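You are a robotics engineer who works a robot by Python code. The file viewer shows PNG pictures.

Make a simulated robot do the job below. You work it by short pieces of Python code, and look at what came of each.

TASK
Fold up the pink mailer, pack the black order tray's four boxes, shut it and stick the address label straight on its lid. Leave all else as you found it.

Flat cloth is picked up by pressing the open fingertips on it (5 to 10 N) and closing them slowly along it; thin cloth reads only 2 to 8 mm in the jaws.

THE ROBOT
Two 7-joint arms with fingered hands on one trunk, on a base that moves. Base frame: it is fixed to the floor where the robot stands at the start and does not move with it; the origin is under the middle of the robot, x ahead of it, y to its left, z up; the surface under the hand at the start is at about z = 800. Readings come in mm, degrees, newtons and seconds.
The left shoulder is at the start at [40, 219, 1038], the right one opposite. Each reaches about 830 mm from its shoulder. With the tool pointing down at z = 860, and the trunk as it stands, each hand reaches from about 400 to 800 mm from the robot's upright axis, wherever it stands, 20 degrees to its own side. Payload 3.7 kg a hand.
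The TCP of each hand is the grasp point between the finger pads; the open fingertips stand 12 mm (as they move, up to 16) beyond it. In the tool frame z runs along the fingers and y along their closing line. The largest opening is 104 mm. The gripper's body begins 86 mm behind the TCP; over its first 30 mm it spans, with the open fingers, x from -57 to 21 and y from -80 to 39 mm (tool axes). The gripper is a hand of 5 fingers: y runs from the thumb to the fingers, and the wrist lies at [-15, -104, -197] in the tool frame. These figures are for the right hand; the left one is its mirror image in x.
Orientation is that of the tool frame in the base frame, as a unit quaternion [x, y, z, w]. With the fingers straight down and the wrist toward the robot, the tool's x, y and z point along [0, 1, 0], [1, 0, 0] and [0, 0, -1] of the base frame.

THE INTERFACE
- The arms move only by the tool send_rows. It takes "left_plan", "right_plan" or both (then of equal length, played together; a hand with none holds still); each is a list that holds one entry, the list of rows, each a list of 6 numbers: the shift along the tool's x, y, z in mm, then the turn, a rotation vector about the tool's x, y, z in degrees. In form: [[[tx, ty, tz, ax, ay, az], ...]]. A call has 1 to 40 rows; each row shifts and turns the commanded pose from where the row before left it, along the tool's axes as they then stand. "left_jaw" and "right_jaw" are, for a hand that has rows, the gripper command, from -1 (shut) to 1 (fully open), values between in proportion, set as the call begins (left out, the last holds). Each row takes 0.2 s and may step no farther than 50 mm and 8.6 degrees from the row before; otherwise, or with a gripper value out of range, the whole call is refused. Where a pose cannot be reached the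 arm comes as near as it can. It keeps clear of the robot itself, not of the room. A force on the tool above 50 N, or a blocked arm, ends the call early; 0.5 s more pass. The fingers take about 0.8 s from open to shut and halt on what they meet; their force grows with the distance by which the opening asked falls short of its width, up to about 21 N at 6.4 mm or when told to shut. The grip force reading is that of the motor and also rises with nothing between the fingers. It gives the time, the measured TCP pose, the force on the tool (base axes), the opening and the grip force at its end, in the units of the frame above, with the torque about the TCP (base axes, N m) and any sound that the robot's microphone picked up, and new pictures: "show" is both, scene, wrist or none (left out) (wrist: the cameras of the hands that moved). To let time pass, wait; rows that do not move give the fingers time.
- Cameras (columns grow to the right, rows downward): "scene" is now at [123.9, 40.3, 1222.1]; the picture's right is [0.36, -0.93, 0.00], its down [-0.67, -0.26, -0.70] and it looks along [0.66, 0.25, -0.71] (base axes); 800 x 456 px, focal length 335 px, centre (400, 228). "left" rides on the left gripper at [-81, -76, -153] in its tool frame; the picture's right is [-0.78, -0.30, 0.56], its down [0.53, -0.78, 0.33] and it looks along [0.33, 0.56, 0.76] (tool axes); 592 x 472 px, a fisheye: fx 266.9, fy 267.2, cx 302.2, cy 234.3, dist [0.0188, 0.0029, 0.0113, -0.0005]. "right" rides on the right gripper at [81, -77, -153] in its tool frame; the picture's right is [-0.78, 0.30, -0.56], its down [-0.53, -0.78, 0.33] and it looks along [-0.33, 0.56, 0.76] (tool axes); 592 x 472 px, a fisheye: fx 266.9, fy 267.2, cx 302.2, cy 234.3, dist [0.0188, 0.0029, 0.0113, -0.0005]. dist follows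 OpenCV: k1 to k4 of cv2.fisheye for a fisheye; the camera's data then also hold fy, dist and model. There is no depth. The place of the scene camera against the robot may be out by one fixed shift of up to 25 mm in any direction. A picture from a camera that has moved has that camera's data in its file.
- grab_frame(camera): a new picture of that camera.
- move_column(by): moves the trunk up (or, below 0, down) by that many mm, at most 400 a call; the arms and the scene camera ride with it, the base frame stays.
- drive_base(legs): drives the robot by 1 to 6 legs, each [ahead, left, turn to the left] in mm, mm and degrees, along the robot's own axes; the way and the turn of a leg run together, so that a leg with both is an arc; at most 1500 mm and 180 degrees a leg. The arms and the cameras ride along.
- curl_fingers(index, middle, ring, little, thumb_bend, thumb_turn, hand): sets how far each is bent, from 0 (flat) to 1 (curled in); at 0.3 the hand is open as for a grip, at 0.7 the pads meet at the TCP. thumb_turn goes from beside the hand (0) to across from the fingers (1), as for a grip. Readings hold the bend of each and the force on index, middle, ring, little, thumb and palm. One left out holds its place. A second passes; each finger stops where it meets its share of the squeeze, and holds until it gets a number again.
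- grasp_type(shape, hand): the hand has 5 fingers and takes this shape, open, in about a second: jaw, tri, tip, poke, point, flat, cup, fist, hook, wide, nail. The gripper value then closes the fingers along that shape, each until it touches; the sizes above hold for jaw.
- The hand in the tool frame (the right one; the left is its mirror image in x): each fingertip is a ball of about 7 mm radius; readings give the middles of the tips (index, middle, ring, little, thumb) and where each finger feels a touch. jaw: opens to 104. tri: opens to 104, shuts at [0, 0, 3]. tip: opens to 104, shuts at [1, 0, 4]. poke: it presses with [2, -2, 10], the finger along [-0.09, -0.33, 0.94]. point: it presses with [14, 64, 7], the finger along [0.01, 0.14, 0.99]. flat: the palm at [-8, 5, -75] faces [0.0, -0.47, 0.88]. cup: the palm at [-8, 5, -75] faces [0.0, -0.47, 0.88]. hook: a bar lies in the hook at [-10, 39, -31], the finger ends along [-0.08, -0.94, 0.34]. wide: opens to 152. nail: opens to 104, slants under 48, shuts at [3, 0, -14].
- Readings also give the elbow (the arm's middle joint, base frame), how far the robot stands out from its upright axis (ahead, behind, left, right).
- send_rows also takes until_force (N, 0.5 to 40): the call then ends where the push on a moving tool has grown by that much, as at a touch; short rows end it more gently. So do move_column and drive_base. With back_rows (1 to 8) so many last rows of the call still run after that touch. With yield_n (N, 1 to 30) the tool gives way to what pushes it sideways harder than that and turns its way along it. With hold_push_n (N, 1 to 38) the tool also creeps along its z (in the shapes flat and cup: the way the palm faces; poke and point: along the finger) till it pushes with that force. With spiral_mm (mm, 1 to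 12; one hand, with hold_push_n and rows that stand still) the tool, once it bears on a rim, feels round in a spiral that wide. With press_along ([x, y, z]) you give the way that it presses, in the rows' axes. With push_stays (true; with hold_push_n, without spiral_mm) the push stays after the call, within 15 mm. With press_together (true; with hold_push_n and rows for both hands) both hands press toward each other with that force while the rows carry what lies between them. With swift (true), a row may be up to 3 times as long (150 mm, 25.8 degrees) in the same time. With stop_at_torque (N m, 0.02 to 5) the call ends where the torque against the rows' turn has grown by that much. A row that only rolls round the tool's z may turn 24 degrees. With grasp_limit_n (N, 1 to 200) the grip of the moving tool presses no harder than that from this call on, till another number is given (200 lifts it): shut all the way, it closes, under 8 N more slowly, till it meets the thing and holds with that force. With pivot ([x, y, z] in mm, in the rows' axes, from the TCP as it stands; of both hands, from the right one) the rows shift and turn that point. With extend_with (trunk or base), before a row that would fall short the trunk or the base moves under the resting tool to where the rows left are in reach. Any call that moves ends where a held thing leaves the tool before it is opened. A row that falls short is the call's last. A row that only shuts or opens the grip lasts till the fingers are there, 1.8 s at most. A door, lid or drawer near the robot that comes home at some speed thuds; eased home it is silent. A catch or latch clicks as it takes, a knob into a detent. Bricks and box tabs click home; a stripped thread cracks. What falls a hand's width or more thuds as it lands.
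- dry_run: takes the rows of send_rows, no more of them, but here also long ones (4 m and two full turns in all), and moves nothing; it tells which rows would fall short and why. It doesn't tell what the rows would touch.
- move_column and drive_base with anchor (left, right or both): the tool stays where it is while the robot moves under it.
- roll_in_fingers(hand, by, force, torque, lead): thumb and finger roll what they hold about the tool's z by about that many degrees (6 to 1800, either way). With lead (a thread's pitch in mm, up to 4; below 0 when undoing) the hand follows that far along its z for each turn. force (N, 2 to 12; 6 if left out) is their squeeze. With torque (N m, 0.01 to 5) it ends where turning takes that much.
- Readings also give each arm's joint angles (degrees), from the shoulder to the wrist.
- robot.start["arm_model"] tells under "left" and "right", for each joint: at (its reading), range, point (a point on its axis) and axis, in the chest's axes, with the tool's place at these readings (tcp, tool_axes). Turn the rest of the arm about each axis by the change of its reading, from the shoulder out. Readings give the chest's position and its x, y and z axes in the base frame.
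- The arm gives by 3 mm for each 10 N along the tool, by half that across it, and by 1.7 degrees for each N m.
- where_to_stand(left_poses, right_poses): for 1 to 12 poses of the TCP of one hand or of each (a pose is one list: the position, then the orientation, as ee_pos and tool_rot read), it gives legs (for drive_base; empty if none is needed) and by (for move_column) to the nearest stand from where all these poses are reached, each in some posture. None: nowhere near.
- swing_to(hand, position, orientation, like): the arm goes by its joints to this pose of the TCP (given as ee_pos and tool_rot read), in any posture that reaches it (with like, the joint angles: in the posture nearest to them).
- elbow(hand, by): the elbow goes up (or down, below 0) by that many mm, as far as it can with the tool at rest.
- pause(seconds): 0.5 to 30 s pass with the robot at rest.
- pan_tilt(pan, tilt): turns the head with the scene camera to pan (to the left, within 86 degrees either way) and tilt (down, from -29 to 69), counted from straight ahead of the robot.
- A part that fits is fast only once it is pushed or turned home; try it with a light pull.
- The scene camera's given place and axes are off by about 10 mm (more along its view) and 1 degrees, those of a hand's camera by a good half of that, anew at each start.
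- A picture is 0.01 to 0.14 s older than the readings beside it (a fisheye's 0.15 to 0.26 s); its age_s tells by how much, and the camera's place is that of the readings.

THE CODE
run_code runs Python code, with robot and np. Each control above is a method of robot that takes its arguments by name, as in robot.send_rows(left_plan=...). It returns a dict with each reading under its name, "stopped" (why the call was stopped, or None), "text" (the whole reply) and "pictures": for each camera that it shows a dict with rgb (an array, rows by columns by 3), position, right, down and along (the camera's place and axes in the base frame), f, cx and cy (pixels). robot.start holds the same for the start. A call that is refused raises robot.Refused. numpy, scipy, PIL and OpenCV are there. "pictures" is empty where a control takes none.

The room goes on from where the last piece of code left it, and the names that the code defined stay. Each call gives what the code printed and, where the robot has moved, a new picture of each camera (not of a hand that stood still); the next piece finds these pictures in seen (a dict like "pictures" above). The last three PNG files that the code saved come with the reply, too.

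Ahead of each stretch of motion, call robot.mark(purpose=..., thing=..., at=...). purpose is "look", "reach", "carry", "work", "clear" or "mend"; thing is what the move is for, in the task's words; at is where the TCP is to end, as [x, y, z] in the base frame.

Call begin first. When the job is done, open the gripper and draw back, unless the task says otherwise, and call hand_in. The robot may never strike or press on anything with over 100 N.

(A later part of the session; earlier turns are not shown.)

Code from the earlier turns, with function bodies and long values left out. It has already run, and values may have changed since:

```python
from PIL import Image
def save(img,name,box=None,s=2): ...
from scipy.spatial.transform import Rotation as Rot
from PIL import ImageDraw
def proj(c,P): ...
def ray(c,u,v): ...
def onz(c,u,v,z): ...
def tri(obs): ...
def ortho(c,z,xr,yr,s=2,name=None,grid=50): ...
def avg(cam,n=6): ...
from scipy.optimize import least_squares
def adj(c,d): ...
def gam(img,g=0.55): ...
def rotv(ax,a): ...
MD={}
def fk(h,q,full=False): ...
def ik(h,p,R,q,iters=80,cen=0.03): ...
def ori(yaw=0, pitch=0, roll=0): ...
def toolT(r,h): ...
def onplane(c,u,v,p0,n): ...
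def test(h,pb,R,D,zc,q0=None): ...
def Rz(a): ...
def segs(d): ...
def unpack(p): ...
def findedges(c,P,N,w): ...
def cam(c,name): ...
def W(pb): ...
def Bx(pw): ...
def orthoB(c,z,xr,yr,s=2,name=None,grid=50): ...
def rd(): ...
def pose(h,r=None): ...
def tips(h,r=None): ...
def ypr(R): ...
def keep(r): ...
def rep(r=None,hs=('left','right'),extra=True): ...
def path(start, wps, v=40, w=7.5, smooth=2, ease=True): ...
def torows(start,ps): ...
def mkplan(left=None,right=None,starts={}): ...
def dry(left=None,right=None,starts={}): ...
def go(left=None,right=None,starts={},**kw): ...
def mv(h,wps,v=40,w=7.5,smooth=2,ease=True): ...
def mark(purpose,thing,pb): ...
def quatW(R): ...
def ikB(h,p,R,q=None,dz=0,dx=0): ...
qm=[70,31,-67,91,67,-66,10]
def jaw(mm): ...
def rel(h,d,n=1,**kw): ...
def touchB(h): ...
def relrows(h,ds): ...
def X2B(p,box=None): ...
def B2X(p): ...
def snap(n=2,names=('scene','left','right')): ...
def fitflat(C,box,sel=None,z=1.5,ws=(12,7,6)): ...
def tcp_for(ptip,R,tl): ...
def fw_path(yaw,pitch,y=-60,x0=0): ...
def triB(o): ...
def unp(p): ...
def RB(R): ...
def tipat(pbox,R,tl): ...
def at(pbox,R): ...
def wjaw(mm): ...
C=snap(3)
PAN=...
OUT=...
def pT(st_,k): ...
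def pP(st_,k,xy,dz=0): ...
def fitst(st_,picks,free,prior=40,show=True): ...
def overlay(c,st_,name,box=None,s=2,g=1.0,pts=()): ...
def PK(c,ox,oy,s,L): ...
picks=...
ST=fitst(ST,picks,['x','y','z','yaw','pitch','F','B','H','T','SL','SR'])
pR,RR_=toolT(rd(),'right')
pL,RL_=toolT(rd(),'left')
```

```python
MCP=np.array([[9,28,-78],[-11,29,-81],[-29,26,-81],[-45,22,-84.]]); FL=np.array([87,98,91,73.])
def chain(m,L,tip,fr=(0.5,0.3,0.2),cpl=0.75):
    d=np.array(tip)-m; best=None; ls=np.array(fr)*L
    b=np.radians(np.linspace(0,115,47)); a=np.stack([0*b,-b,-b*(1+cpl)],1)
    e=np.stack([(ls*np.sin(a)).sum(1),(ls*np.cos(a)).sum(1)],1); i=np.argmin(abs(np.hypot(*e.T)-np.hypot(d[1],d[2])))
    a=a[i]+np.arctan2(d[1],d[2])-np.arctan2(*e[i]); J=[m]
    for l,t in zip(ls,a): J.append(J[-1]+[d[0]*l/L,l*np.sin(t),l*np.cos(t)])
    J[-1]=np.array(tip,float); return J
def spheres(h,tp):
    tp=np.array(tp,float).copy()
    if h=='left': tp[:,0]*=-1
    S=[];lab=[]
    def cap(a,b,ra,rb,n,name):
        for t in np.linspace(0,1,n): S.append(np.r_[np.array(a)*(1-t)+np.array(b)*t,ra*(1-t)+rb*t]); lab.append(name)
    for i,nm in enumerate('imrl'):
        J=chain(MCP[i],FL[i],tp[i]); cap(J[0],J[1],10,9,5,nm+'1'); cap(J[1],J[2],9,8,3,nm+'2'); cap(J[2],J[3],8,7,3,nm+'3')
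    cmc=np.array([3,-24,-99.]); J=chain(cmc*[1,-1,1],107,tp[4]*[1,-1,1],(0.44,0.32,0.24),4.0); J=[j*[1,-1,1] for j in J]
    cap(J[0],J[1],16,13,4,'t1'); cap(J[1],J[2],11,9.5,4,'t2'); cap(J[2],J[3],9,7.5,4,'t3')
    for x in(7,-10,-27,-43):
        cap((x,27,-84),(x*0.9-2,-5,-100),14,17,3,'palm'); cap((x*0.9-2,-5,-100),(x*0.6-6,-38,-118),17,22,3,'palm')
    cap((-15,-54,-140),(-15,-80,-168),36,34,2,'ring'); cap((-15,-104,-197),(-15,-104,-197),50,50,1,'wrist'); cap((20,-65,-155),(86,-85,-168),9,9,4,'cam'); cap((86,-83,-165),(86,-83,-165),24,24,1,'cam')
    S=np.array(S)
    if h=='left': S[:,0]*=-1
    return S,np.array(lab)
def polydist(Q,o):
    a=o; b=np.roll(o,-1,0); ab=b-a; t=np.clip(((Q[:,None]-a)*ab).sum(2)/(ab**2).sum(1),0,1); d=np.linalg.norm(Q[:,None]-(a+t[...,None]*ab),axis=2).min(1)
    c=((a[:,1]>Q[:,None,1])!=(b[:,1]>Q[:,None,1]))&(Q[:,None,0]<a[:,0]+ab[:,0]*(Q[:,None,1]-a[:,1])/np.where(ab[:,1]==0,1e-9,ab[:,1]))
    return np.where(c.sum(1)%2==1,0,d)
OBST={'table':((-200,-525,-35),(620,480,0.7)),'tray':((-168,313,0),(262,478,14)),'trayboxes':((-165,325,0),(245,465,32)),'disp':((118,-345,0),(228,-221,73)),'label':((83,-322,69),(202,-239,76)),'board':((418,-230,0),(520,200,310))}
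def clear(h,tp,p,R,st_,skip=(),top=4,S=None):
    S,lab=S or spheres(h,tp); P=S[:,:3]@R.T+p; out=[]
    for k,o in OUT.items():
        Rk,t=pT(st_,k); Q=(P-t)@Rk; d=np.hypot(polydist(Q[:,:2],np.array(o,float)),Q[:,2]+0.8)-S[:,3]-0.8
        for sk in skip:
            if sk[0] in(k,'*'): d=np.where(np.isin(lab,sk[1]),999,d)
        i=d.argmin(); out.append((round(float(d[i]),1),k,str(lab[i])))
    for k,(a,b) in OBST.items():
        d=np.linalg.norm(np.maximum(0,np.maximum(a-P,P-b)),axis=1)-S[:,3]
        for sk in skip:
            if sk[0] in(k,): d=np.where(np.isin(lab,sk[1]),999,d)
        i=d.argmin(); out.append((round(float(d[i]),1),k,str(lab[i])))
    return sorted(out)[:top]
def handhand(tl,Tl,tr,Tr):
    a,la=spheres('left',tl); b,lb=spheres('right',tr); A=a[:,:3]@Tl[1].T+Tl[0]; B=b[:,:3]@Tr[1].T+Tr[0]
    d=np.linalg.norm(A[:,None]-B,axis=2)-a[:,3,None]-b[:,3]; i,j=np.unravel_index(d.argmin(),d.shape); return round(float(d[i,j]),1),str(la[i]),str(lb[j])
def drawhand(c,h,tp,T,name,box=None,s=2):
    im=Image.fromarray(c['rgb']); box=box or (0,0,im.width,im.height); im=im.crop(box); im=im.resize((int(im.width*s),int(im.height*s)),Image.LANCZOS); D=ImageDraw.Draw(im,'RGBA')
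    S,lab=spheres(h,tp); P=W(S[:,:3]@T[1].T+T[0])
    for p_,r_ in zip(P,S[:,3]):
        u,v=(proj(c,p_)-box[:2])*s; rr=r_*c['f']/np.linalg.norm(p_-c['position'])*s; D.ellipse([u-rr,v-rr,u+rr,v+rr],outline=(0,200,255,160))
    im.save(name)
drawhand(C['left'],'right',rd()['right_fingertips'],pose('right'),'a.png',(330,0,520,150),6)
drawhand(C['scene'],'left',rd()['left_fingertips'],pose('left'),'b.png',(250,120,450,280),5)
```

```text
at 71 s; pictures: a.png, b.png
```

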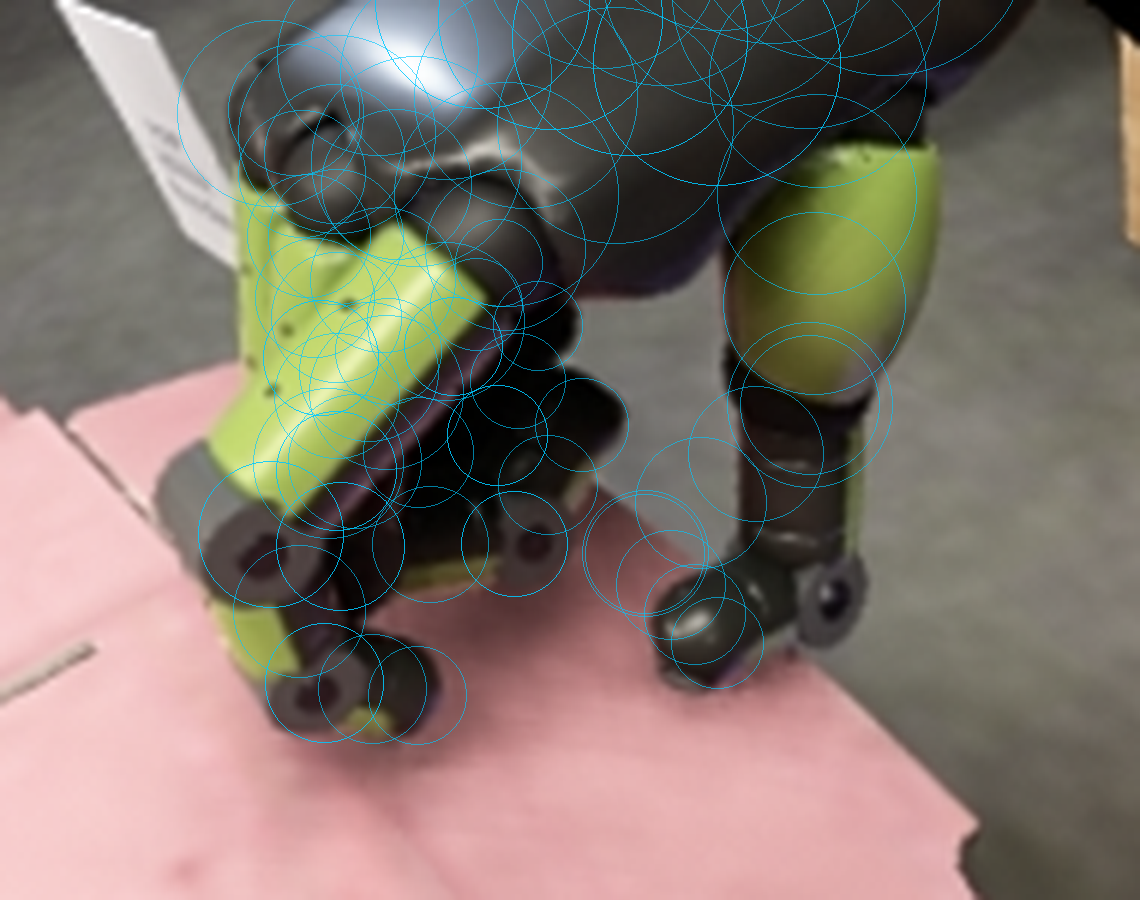

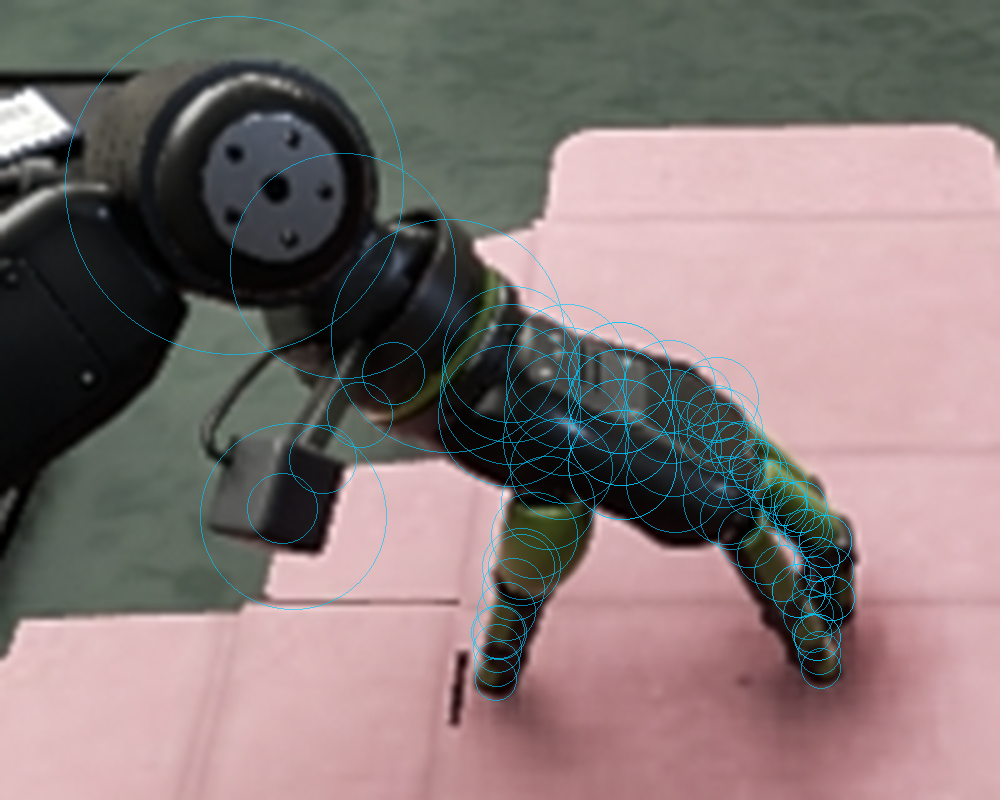

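```python
def thumbchain(tip):
    cmc=np.array([3,-24,-99.]); d=np.array(tip)-cmc; L=np.linalg.norm(d); a,b=82.,25.
    L=min(L,a+b-0.01); L=max(L,a-b+8); ca=(a*a+L*L-b*b)/(2*a*L); u=d/np.linalg.norm(d)
    n=np.array([0.25*np.sign(d[0])*(abs(d[0])>20),-1,0.2]); n-=u*(n@u); n/=np.linalg.norm(n)
    ip=cmc+a*(ca*u+np.sqrt(max(0,1-ca*ca))*n); return [cmc,cmc+(ip-cmc)*0.58+n*1.5,ip,np.array(tip,float)]
def spheres(h,tp):
    tp=np.array(tp,float).copy()
    if h=='left': tp[:,0]*=-1
    S=[];lab=[]
    def cap(a,b,ra,rb,n,name):
        for t in np.linspace(0,1,n): S.append(np.r_[np.array(a)*(1-t)+np.array(b)*t,ra*(1-t)+rb*t]); lab.append(name)
    for i,nm in enumerate('imrl'):
        J=chain(MCP[i],FL[i],tp[i]); cap(J[0],J[1],10,9,5,nm+'1'); cap(J[1],J[2],9,8,3,nm+'2'); cap(J[2],J[3],8,7,3,nm+'3')
    J=thumbchain(tp[4]); cap(J[0],J[1],16,13,4,'t1'); cap(J[1],J[2],11,9.5,4,'t2'); cap(J[2],J[3],9,7.5,4,'t3')
    for x in(7,-10,-27,-43):
        cap((x,27,-84),(x*0.9-2,-5,-100),14,17,3,'palm'); cap((x*0.9-2,-5,-100),(x*0.6-6,-38,-118),17,22,3,'palm')
    cap((-15,-54,-140),(-15,-80,-168),36,34,2,'ring'); cap((-15,-104,-197),(-15,-104,-197),50,50,1,'wrist'); cap((20,-65,-155),(86,-85,-168),9,9,4,'cam'); cap((86,-83,-165),(86,-83,-165),24,24,1,'cam')
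    S=np.array(S)
    if h=='left': S[:,0]*=-1
    return S,np.array(lab)
def mir(tp): tp=np.array(tp,float).copy(); tp[:,0]*=-1; return tp
CURL=[[-9.4,-3.9,-46.8],[-25,-6.7,-55.3],[-36.7,-7.3,-61.7]]
SH={'flat':[[11,94,-22],[-11,104,-19],[-33,95,-23],[-46,77,-37],[42,35,-35]],'point':[[14,63,0]]+CURL+[[5,5,-25]],'idx':[[11,94,-22]]+CURL+[[5,5,-25]],
 'nail':[[1.5,28,-14]]+CURL+[[1,-28.7,-15]],'open':[[6,59,3],[-11,59,4],[-28,60,0],[-43,57,-19],[0,-59,2]]}
def shoulder(h,dx=0,dz=0):
    r=rd(); C_=np.array(r['chest axes']).T; return Bx(np.array(r['chest position'])+[0,0,dz]+C_@(MD[h]['pt'][1]+[dx,0,0]))
print(shoulder('left'),shoulder('right'), np.linalg.norm(MD['left']['pt'][3]-MD['left']['pt'][1]),np.linalg.norm(MD['left']['pt'][3]-MD['left']['pt'][5]))
WR={'left':np.array([15,-104,-197.]),'right':np.array([-15,-104,-197.])}
def search(h,shape,fi,target,st_,yaws,pitches,rolls,skip,dx=0,top=5,maxreach=528,cap=8):
    tp=np.array(SH[shape],float) if h=='right' else mir(SH[shape]); S=spheres(h,tp); sh=shoulder(h,dx); out=[]
    for y in yaws:
      for pt in pitches:
        for ro in rolls:
            R=ori(y,pt,ro); p=target-R@tp[fi]; dist=np.linalg.norm(p+R@WR[h]-sh)
            if dist>maxreach or dist<215: continue
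            c=clear(h,tp,p,R,st_,skip,2,S); out.append((min(c[0][0],cap),-abs(ro)-abs(pt)*0.3,y,pt,ro,round(dist),c))
    out.sort(reverse=True); n=0
    for o in out[:25]:
        R=ori(*o[2:5]); q,t=ikB(h,target-R@tp[fi],R,qm,0,dx)
        if t.startswith('e   0'):
            print('  ',shape,o[2:],t[:62]); n+=1
            if n>=top: break
S1=dict(ST,pitch=14,F=-2,B=-2.7,H=-1.1,z=2+9*np.sin(np.radians(14)),SL=0,SR=0,T=0)
for dx in(0,60):
  for shape,fi,xy in[('idx',0,(245,162)),('idx',0,(205,148)),('point',0,(240,168)),('nail',4,(215,158)),('flat',1,(258,160))]:
    tg=pP(S1,'DL',xy,-11); print(dx,shape,xy,tg)
    search('left',shape,fi,tg,S1,range(-90,1,15),range(-15,76,15),range(-60,61,20),[],dx,3)
```

```text
[-620.8  224.4  319.1] [-619.1 -213.9  318.7] 317.76750935235657 293.4360066522171
0 idx (245, 162) [ 49.1 161.2  43.4]
   idx (-45, 0, 20, 518, [(-5.1, 'DL', 'i3'), (30.7, 'table', 't2')]) e   0 a  0 mar  60 q[ 64.  37. -64.  72.  61. -51. -20.] elb[-
   idx (-30, -15, 40, 500, [(-5.1, 'DL', 'i3'), (23.6, 'EBL', 't2')]) e   0 a  0 mar  34 q[ 75.  26. -83.  78.  33. -81.  18.] elb[-
   idx (-75, -15, 40, 524, [(-5.1, 'DL', 'i3'), (35.7, 'table', 'i3')]) e   0 a  0 mar  59 q[ 68.  36. -67.  69.  59. -49. -50.] elb[-
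0 idx (205, 148) [  9.9 146.7  36.3]
   idx (-45, 0, 20, 480, [(-5.1, 'DL', 'i3'), (12.3, 'EBL', 't3')]) e   0 a  0 mar  60 q[ 61.  42. -66.  84.  55. -52. -10.] elb[-
   idx (-30, -15, 40, 467, [(-5.1, 'DL', 'i3'), (19.4, 'EBL', 't3')]) e   0 a  0 mar  30 q[ 76.  28. -88.  88.  33. -85.  26.] elb[-
   idx (-75, -15, 40, 486, [(-5.1, 'DL', 'i3'), (27.8, 'EBL', 'i1')]) e   0 a  0 mar  62 q[ 65.  41. -69.  82.  53. -50. -39.] elb[-
0 point (240, 168) [ 44.1 167.2  42.5]
   point (-15, 30, -20, 493, [(-5.1, 'DL', 'i2'), (-2.0, 'EBL', 't1')]) e   0 a  0 mar  61 q[ 41.  38. -49.  80.  40. -21.  36.] elb[-
   point (0, 15, 40, 493, [(-5.1, 'DL', 'i2'), (0.5, 'EBL', 't2')]) e   0 a  0 mar  32 q[ 63.  22. -76.  80.   3. -83.  40.] elb[-
   point (-30, -15, 40, 524, [(-5.2, 'DL', 'i3'), (32.0, 'H', 'i1')]) e   0 a  0 mar  36 q[ 77.  20. -83.  70.  33. -79.  15.] elb[-
0 nail (215, 158) [ 19.6 156.9  38.1]
   nail (-30, 45, 20, 520, [(-0.3, 'DL', 't2'), (16.6, 'H', 'i3')]) e   0 a  0 mar  53 q[ 48.  30. -55.  71.  25.  -6.   8.] elb[-
   nail (-15, 60, 0, 522, [(-0.8, 'DL', 't2'), (1.1, 'IL', 'wrist')]) e   0 a  0 mar  35 q[ 29.  12. -20.  70. -13.   2.  33.] elb[-
   nail (-30, 45, 40, 511, [(-1.7, 'SL', 'cam'), (-1.2, 'DL', 't2')]) e   0 a  0 mar  51 q[ 44.  28. -51.  74.  -1.  -9.  10.] elb[-
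0 flat (258, 160) [ 61.9 159.4  45.7]
   flat (0, 0, -40, 498, [(-5.4, 'DL', 'm2'), (25.3, 'H', 'i3')]) e   0 a  0 mar  60 q[ 51.  37. -51.  79.  71. -44.  38.] elb[-
   flat (-30, -15, 40, 500, [(-6.0, 'DL', 'i2'), (-5.6, 'EBL', 't3')]) e   0 a  0 mar  34 q[ 75.  24. -84.  78.  32. -81.  20.] elb[-
   flat (-15, 0, -20, 513, [(-6.1, 'DL', 'm3'), (23.1, 'H', 'i3')]) e   0 a  0 mar  60 q[ 59.  37. -57.  74.  72. -55.  18.] elb[-
60 idx (245, 162) [ 49.1 161.2  43.4]
   idx (-45, 0, 20, 459, [(-5.1, 'DL', 'i3'), (30.7, 'table', 't2')]) e   0 a  0 mar  54 q[ 60.  47. -65.  90.  56. -53.  -8.] elb[-
   idx (-30, -15, 40, 443, [(-5.1, 'DL', 'i3'), (23.6, 'EBL', 't2')]) e   0 a  0 mar  28 q[ 78.  32. -89.  95.  34. -87.  28.] elb[-
   idx (-75, -15, 40, 466, [(-5.1, 'DL', 'i3'), (35.7, 'table', 'i3')]) e   0 a  0 mar  56 q[ 64.  46. -68.  88.  53. -51. -38.] elb[-
60 idx (205, 148) [  9.9 146.7  36.3]
   idx (-45, 0, 20, 422, [(-5.1, 'DL', 'i3'), (12.3, 'EBL', 't3')]) e   0 a  0 mar  44 q[ 58.  50. -67. 100.  50. -54.   0.] elb[-
   idx (-30, -15, 40, 411, [(-5.1, 'DL', 'i3'), (19.4, 'EBL', 't3')]) e   0 a  0 mar  24 q[ 79.  33. -94. 103.  35. -91.  36.] elb[-
   idx (-75, -15, 40, 428, [(-5.1, 'DL', 'i3'), (27.8, 'EBL', 'i1')]) e   0 a  0 mar  45 q[ 62.  49. -70.  99.  47. -53. -29.] elb[-
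60 point (240, 168) [ 44.1 167.2  42.5]
   point (-15, 30, -20, 440, [(-5.1, 'DL', 'i2'), (-2.0, 'EBL', 't1')]) e   0 a  0 mar  48 q[ 31.  45. -45.  96.  26. -24.  50.] elb[-
   point (0, 0, 40, 479, [(-5.1, 'DL', 'i3'), (14.5, 'EBL', 't2')]) e   0 a  0 mar  19 q[ 81.  20. -96.  85.  32. -96.  54.] elb[-
   point (0, 15, 40, 438, [(-5.1, 'DL', 'i2'), (0.5, 'EBL', 't2')]) e   0 a  0 mar  23 q[ 60.  27. -78.  96.   2. -92.  44.] elb[-
60 nail (215, 158) [ 19.6 156.9  38.1]
   nail (-45, 45, 0, 512, [(1.9, 'DL', 't3'), (16.1, 'table', 't2')]) e   0 a  0 mar  47 q[ 33.  24. -22.  74.  96. -37. -63.] elb[-
   nail (-45, 45, 20, 492, [(1.9, 'DL', 't3'), (15.8, 'H', 'i3')]) e   0 a  0 mar  60 q[ 63.  44. -87.  80.  52.  12.   0.] elb[-
   nail (-75, 30, 40, 514, [(0.9, 'DL', 't2'), (3.3, 'H', 'i3')]) e   0 a  0 mar  50 q[  39.   27.  -29.   73.   96.  -51. -104.
60 flat (258, 160) [ 61.9 159.4  45.7]
   flat (0, 0, -40, 441, [(-5.4, 'DL', 'm2'), (25.3, 'H', 'i3')]) e   0 a  0 mar  49 q[ 45.  46. -52.  95.  64. -43.  50.] elb[-
   flat (0, -15, -40, 486, [(-5.5, 'DL', 'm3'), (27.3, 'H', 'i3')]) e   0 a  0 mar  55 q[ 53.  43. -50.  82.  86. -60.  31.] elb[-
   flat (-75, 0, 40, 492, [(-5.6, 'DL', 'i2'), (13.8, 'table', 't2')]) e   0 a  0 mar  64 q[ 56.  48. -62.  80.  78. -37. -67.] elb[-
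at 71 s; pictures: none, as the robot has not moved
```

```python
BOX=np.array([ST['x'],ST['y'],ST['yaw']])
mark('work','pink mailer: rock the lid up over the table edge',(-294,-59,-24))
pl=mv('left',[(pose('left')[0]+[0,4,45],pose('left')[1]),(np.array([-90,200,120.]),ori(-75,5))],v=25)
n=len(pl); pr=mv('right',[(pose('right')[0]+[3,0,-12],pose('right')[1])],v=2.5); pr=[pose('right')]*3+pr
dry(pl,pr); go(pl,pr); rep()
mark('reach','pink mailer: finger under the lid flap',(0,250,30))
keep(robot.grasp_type(shape='point',hand='left')); print(rd()['left_fingertips'],rd()['left_bend'])
keep(robot.curl_fingers(hand='left',index=0.0)); print(rd()['left_fingertips'],rd()['left_bend'])
C=snap(); overlay(C['scene'],S1,'a.png',(210,90,610,400),3.6)
```

```text
dry: every row is in reach
left fingertips at the last pose, as now bent (base frame): [[431.0, 429.0, 918.0], [448.0, 432.0, 916.0], [463.0, 434.0, 920.0], [479.0, 438.0, 939.0], [422.0, 544.0, 910.0]]
right fingertips at the last pose, as now bent (base frame): [[214.0, 260.0, 800.0], [170.0, 251.0, 814.0], [163.0, 235.0, 820.0], [158.0, 223.0, 824.0], [164.0, 262.0, 774.0]]
t 73.8 stopped: None {'right_touch': [None, None, None, None, [-3.4, -31.5, -6.7]]}
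 L p[-90.9 199.5 117.4] ypr[-74.8   4.5  -0.1] F[ 0.2  0.1 -0.4] w100.0 ff[0.1, 0.1, 0.1, 0.0, 0.1, 0.0] q[66, 38, -48, 72, 95, -81, -50]
    idx [-81.8 142.8 119.2] mid [-64.9 146.9 117.4] thumb [-106.3  255.4  110.8]
 R p[-291.6  -58.1  -27.3] ypr[ 6.1 28.  -0.1] F[-1.1 -0.2  0.2] w41.9 ff[0.1, 0.1, 0.0, 0.0, 0.7, 0.0] q[59, 31, -117, 132, -21, -100, 106]
    idx [-274.2  -54.9   -2. ] mid [-315.9  -70.1   12.2] thumb [-323.9  -60.5  -28. ]
[[-14.1, 59.7, 1.4], [10.2, -8.7, -51.9], [24.8, -10.5, -56.9], [37.0, -11.0, -61.2], [-18.0, 32.3, -27.2]] [0.28, 0.97, 0.97, 0.96, 0.97, 0.6]
[[-10.6, 82.2, -10.0], [10.6, -7.3, -58.2], [25.0, -9.4, -62.3], [36.9, -10.2, -65.7], [-18.4, 31.0, -26.1]] [0.13, 1.0, 1.0, 1.0, 1.0, 0.87]
at 77 s; pictures: scene, right, left, a.png
```

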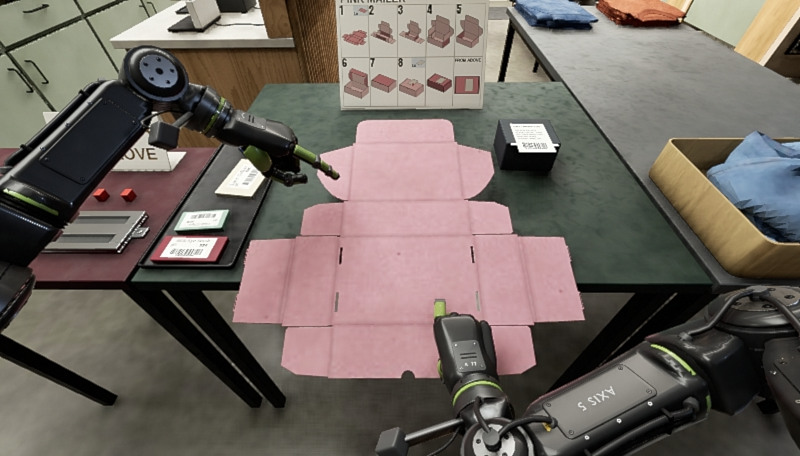

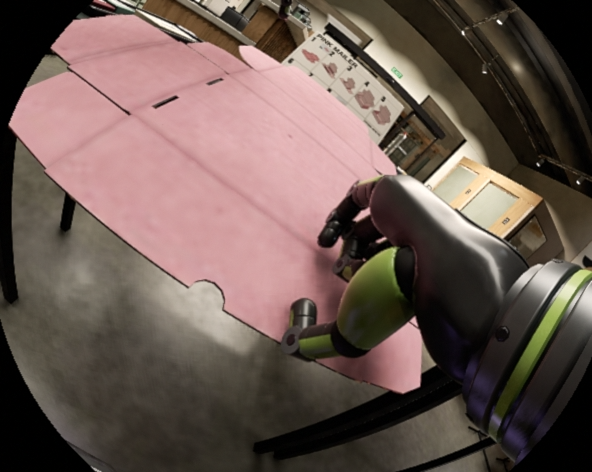

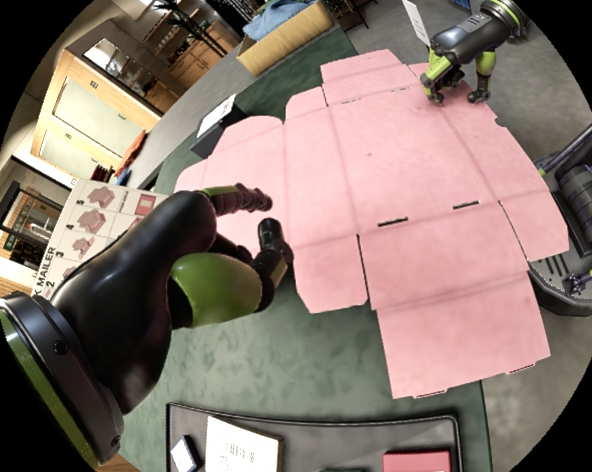

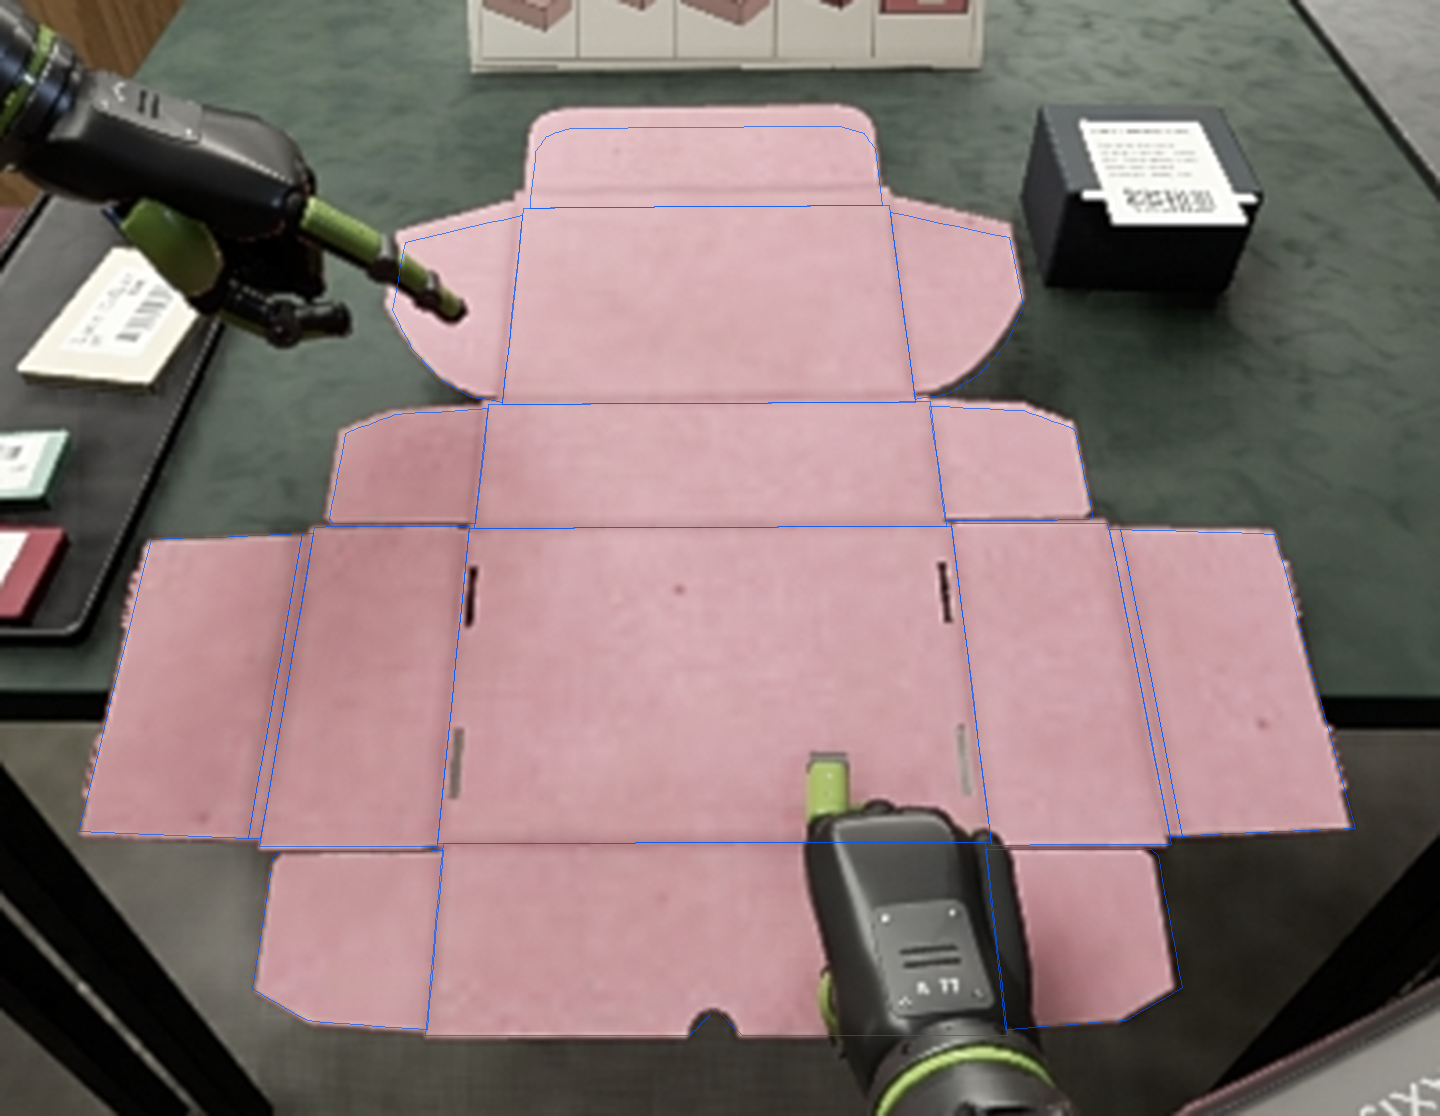

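```python
picks=PK(C['scene'],210,90,3.6,[('T',(387.3,0),(703,106)),('H',(313.3,-113),(886,188)),('H',(313.3,113),(524,191)),('DL',(284.5,182.8),(397,233)),('DR',(284.5,-182.8),(1010,224)),('H',(159.3,-113),(917,399)),('H',(159.3,113),(498,401)),
 ('base',(58,117.5),(474,566)),('base',(26,117.5),(469,626)),('base',(58,-117.5),(942,562)),('base',(26,-117.5),(948,622)),('F',(-158.8,11),(689,1036)),('F',(-158.8,-11),(738,1035)),('EFL',(-140.5,196.5),(255,988)),('EFR',(-140.5,-196.5),(1177,987))])
picks+=PK(C['left'],0,0,1,[('IL',(74.5,286.4),(393,398)),('IL',(-74.5,286.4),(551,355)),('base',(58,117.5),(378,224)),('base',(-58,117.5),(480,202)),('EBL',(140.5,196.5),(310,313)),('IR',(-74.5,-286.4),(389,49)),('IR',(74.5,-286.4),(320,65))])
S1=fitst(S1,picks,['x','y','z','yaw','pitch','F','B']); BOX=np.array([S1['x'],S1['y'],S1['yaw']])
TPL=np.array(rd()['left_fingertips']); TPL[0]=[-11.3,95,-23]; IL_=TPL[0]
R1=ori(-72,12); f0=pP(S1,'DL',(243,160)); print('flap',f0)
e0=f0+[-18,52,-30]; e1=f0+[0,0,-30]
for t in(e0,e1,e1+[0,0,8]): print(t,clear('left',TPL,t-R1@IL_,R1,S1),ikB('left',t-R1@IL_,R1)[1])
pl=mv('left',[(e0+[-10,15,50]-R1@IL_,R1),(e0-R1@IL_,R1),(e1-R1@IL_,R1)],v=25)
print([clear('left',TPL,*x,S1,top=1)[0] for x in pl]); dry(left=pl)
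```

```text
{'x': -192.6, 'y': -3.6, 'z': 6.9, 'yaw': 0.8, 'pitch': 16.5, 'F': -4.7, 'B': -3.3} res [0.7 1.6 1.3 1.4 1.1 1.4 1.2 0.5 0.5 1.3 1.4 0.9 1.7 1.6 1.1 2.4 1.6 1.5 0.6 1.4 1.1 1. ]
flap [ 41.  159.6  65.4]
[ 23.  211.6  35.4] [(-5.5, 'trayboxes', 'r2'), (7.4, 'tray', 'm2'), (7.8, 'table', 't2'), (31.8, 'DL', 'i3')] e  40 a  1 mar  15 q[ 69.  24. -41.  17.  96. -81. -93.] elb[-339.  343.  227.] wr[-61. 421. 175.]
[ 41.  159.6  35.4] [(1.6, 'DL', 'i2'), (7.8, 'table', 't2'), (37.8, 'tray', 'r2'), (42.4, 'trayboxes', 'l3')] e  42 a  1 mar  15 q[ 70.  19. -43.  17.  96. -77. -90.] elb[-330.  318.  226.] wr[-46. 370. 172.]
[ 41.  159.6  43.4] [(-5.8, 'DL', 'i2'), (15.8, 'table', 't2'), (41.9, 'tray', 'r2'), (43.6, 'H', 'i3')] e  41 a  1 mar  15 q[ 70.  19. -43.  17.  96. -77. -89.] elb[-329.  318.  230.] wr[-44. 371. 180.]
[(90.7, 'EBL', 't2'), (79.5, 'EBL', 't2'), (68.7, 'DL', 'i3'), (57.4, 'DL', 'i3'), (48.0, 'DL', 'i3'), (42.8, 'DL', 'i3'), (32.6, 'trayboxes', 't2'), (18.7, 'trayboxes', 'm2'), (1.4, 'trayboxes', 'r2'), (7.8, 'table', 't2'), (7.5, 'DL', 'i2'), (1.6, 'DL', 'i2')]
dry: left hand would fall short: row 6, 7, 8, 9, 12 (row 6: the arm is stretched; short by 4.0 mm and 0.0 degrees; no clear posture reaches the last pose from here; it does with the base 100.0 mm ahead and 0.0 to the left; it does with the tool turned by [5.0, -29.0, 6.0] degrees about the base axes; with extend_with the robot looks for a place from which the rows are in reach)
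left fingertips at the last pose, as now bent (base frame): [[554.0, 440.0, 818.0], [557.0, 539.0, 847.0], [571.0, 545.0, 850.0], [582.0, 549.0, 854.0], [537.0, 491.0, 823.0]]
at 77 s; pictures: scene
```

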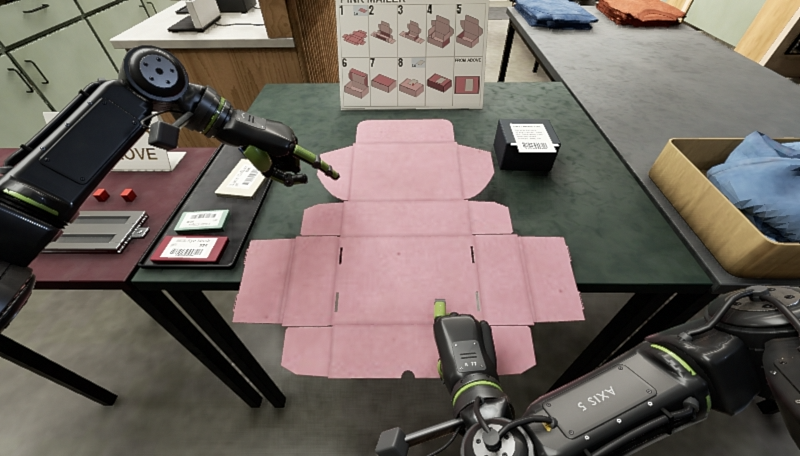

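```python
S_=spheres('left',TPL); f0=pP(S1,'DL',(232,156)); print(f0); out=[]
for y in range(-70,-34,5):
  for pt in range(-10,31,5):
    for ro in range(-20,41,10):
        R=ori(y,pt,ro); fd=R@np.array([0,.76,.65]); hd=fd*[1,1,0]/np.hypot(*fd[:2]); sl=np.degrees(np.arcsin(-fd[2]))
        e1=f0+[0,0,-27]; e0=e1-hd*48+[0,0,8]
        dist=max(np.linalg.norm(t-R@IL_+R@WR['left']-shoulder('left')) for t in(e0,e1))
        if dist>585: continue
        c1=clear('left',TPL,e1-R@IL_,R,S1,top=3,S=S_); c0=clear('left',TPL,e0-R@IL_,R,S1,top=1,S=S_)
        oth=[c for c in c1 if c[1]!='DL'][0]
        out.append((round(min(c1[0][0]*2+2,oth[0],c0[0][0]),1),y,pt,ro,round(dist),round(sl),hd.round(2),c1[:2],c0))
out.sort(key=lambda o:-o[0])
for o in out[:10]: print(o)
```

```text
[ 30.3 155.4  63. ]
(4.4, -70, 15, 40, 562, 19, array([ 0.6, -0.8, -0. ]), [(1.2, 'DL', 'i2'), (4.9, 'table', 't2')], [(12.5, 'trayboxes', 'cam')])
(3.4, -65, 15, 40, 544, 19, array([ 0.7, -0.7, -0. ]), [(0.7, 'DL', 'i2'), (4.9, 'table', 't2')], [(12.9, 'table', 't2')])
(2.4, -70, 15, 30, 578, 22, array([ 0.6, -0.8, -0. ]), [(0.2, 'DL', 'i2'), (3.6, 'table', 't2')], [(11.6, 'table', 't2')])
(2.2, -60, 15, 40, 526, 19, array([ 0.7, -0.7, -0. ]), [(0.1, 'DL', 'i2'), (4.9, 'table', 't2')], [(12.9, 'table', 't2')])
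(2.0, -45, 15, -20, 576, 24, array([ 0.6, -0.8, -0. ]), [(-0.0, 'DL', 'i2'), (6.5, 'table', 'r1')], [(9.6, 'tray', 'l2')])
(1.4, -65, 15, 30, 559, 22, array([ 0.6, -0.8, -0. ]), [(-0.3, 'DL', 'i2'), (3.6, 'table', 't2')], [(11.6, 'table', 't2')])
(1.2, -55, 15, 40, 509, 19, array([ 0.8, -0.6, -0. ]), [(-0.4, 'DL', 'i2'), (4.9, 'table', 't2')], [(12.9, 'table', 't2')])
(1.0, -40, 15, -20, 557, 24, array([ 0.7, -0.8, -0. ]), [(-0.5, 'DL', 'i2'), (6.5, 'table', 'r1')], [(14.2, 'tray', 'l2')])
(0.6, -50, 15, 40, 494, 19, array([ 0.8, -0.5, -0. ]), [(-0.7, 'DL', 'i2'), (4.9, 'table', 't2')], [(12.8, 'DL', 'i3')])
(0.4, -60, 15, 30, 541, 22, array([ 0.7, -0.7, -0. ]), [(-0.8, 'DL', 'i2'), (3.6, 'table', 't2')], [(11.6, 'table', 't2')])
at 77 s; pictures: none, as the robot has not moved
```

```python
R1=ori(-55,10,8); fd=R1@np.array([0,.76,.65]); hd=fd*[1,1,0]/np.hypot(*fd[:2])
e1=f0+[0,0,-28]; e0=e1-hd*50+[0,0,10]
pl=mv('left',[(e0+[-8,10,50]-R1@IL_,R1),(e0-R1@IL_,R1),(e1-R1@IL_,R1)],v=22,smooth=1.5)
print([clear('left',TPL,*x,S1,top=1)[0] for x in pl],ikB('left',*pl[-1])[1]); d_=dry(left=pl)
if 'every row' in d_['text']:
    mark('reach','pink mailer: finger under the lid flap',pl[-1][0]); go(left=pl); rep(); print(rd()['left_fingertips'])
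    C=snap(); overlay(C['scene'],S1,'a.png',(210,90,610,400),3.6); overlay(C['left'],S1,'b.png',None,2.4)
```

```text
[(91.0, 'EBL', 't2'), (79.7, 'EBL', 't2'), (67.3, 'DL', 'i3'), (56.0, 'DL', 'i3'), (47.2, 'DL', 'i3'), (39.6, 'DL', 'i3'), (24.4, 'DL', 'i3'), (17.7, 'DL', 'i3'), (9.0, 'DL', 'i3'), (1.3, 'DL', 'i2'), (-3.1, 'DL', 'i2')] e   0 a  0 mar  54 q[ 55.  32. -42.  56.  83. -57. -57.] elb[-385.  381.  170.] wr[-94. 345. 174.]
dry: every row is in reach
left fingertips at the last pose, as now bent (base frame): [[542.0, 438.0, 819.0], [511.0, 530.0, 853.0], [522.0, 540.0, 859.0], [532.0, 547.0, 864.0], [509.0, 481.0, 824.0]]
t 79.4 stopped: None {'right_touch': [None, None, None, None, [-2.5, -30.7, -6.8]]}
 L p[ -7.1 237.9  -3.7] ypr[-55.    9.7   7.8] F[-0.3  0.7 -0.1] w50.4 ff[0.1, 0.0, 0.0, 0.0, 0.0, 0.1] q[56, 33, -47, 56, 86, -55, -57]
    idx [ 31.4 154.4  34.9] mid [-14.5 253.5  53.3] thumb [-10.5 203.6  24.4]
 R p[-291.5  -58.2  -27.3] ypr[ 6.1 28.  -0.1] F[-0.1  0.6  0.4] w42.1 ff[0.0, 0.1, 0.0, 0.0, 0.8, 0.0] q[59, 31, -117, 131, -22, -100, 106]
    idx [-274.1  -55.    -2. ] mid [-315.8  -70.2   12.2] thumb [-322.3  -60.7  -26.9]
[[-10.9, 96.0, -24.7], [10.6, -7.3, -58.2], [25.0, -9.4, -62.3], [37.1, -10.8, -66.7], [-18.4, 31.0, -26.1]]
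at 79 s; pictures: scene, left, a.png, b.png
```

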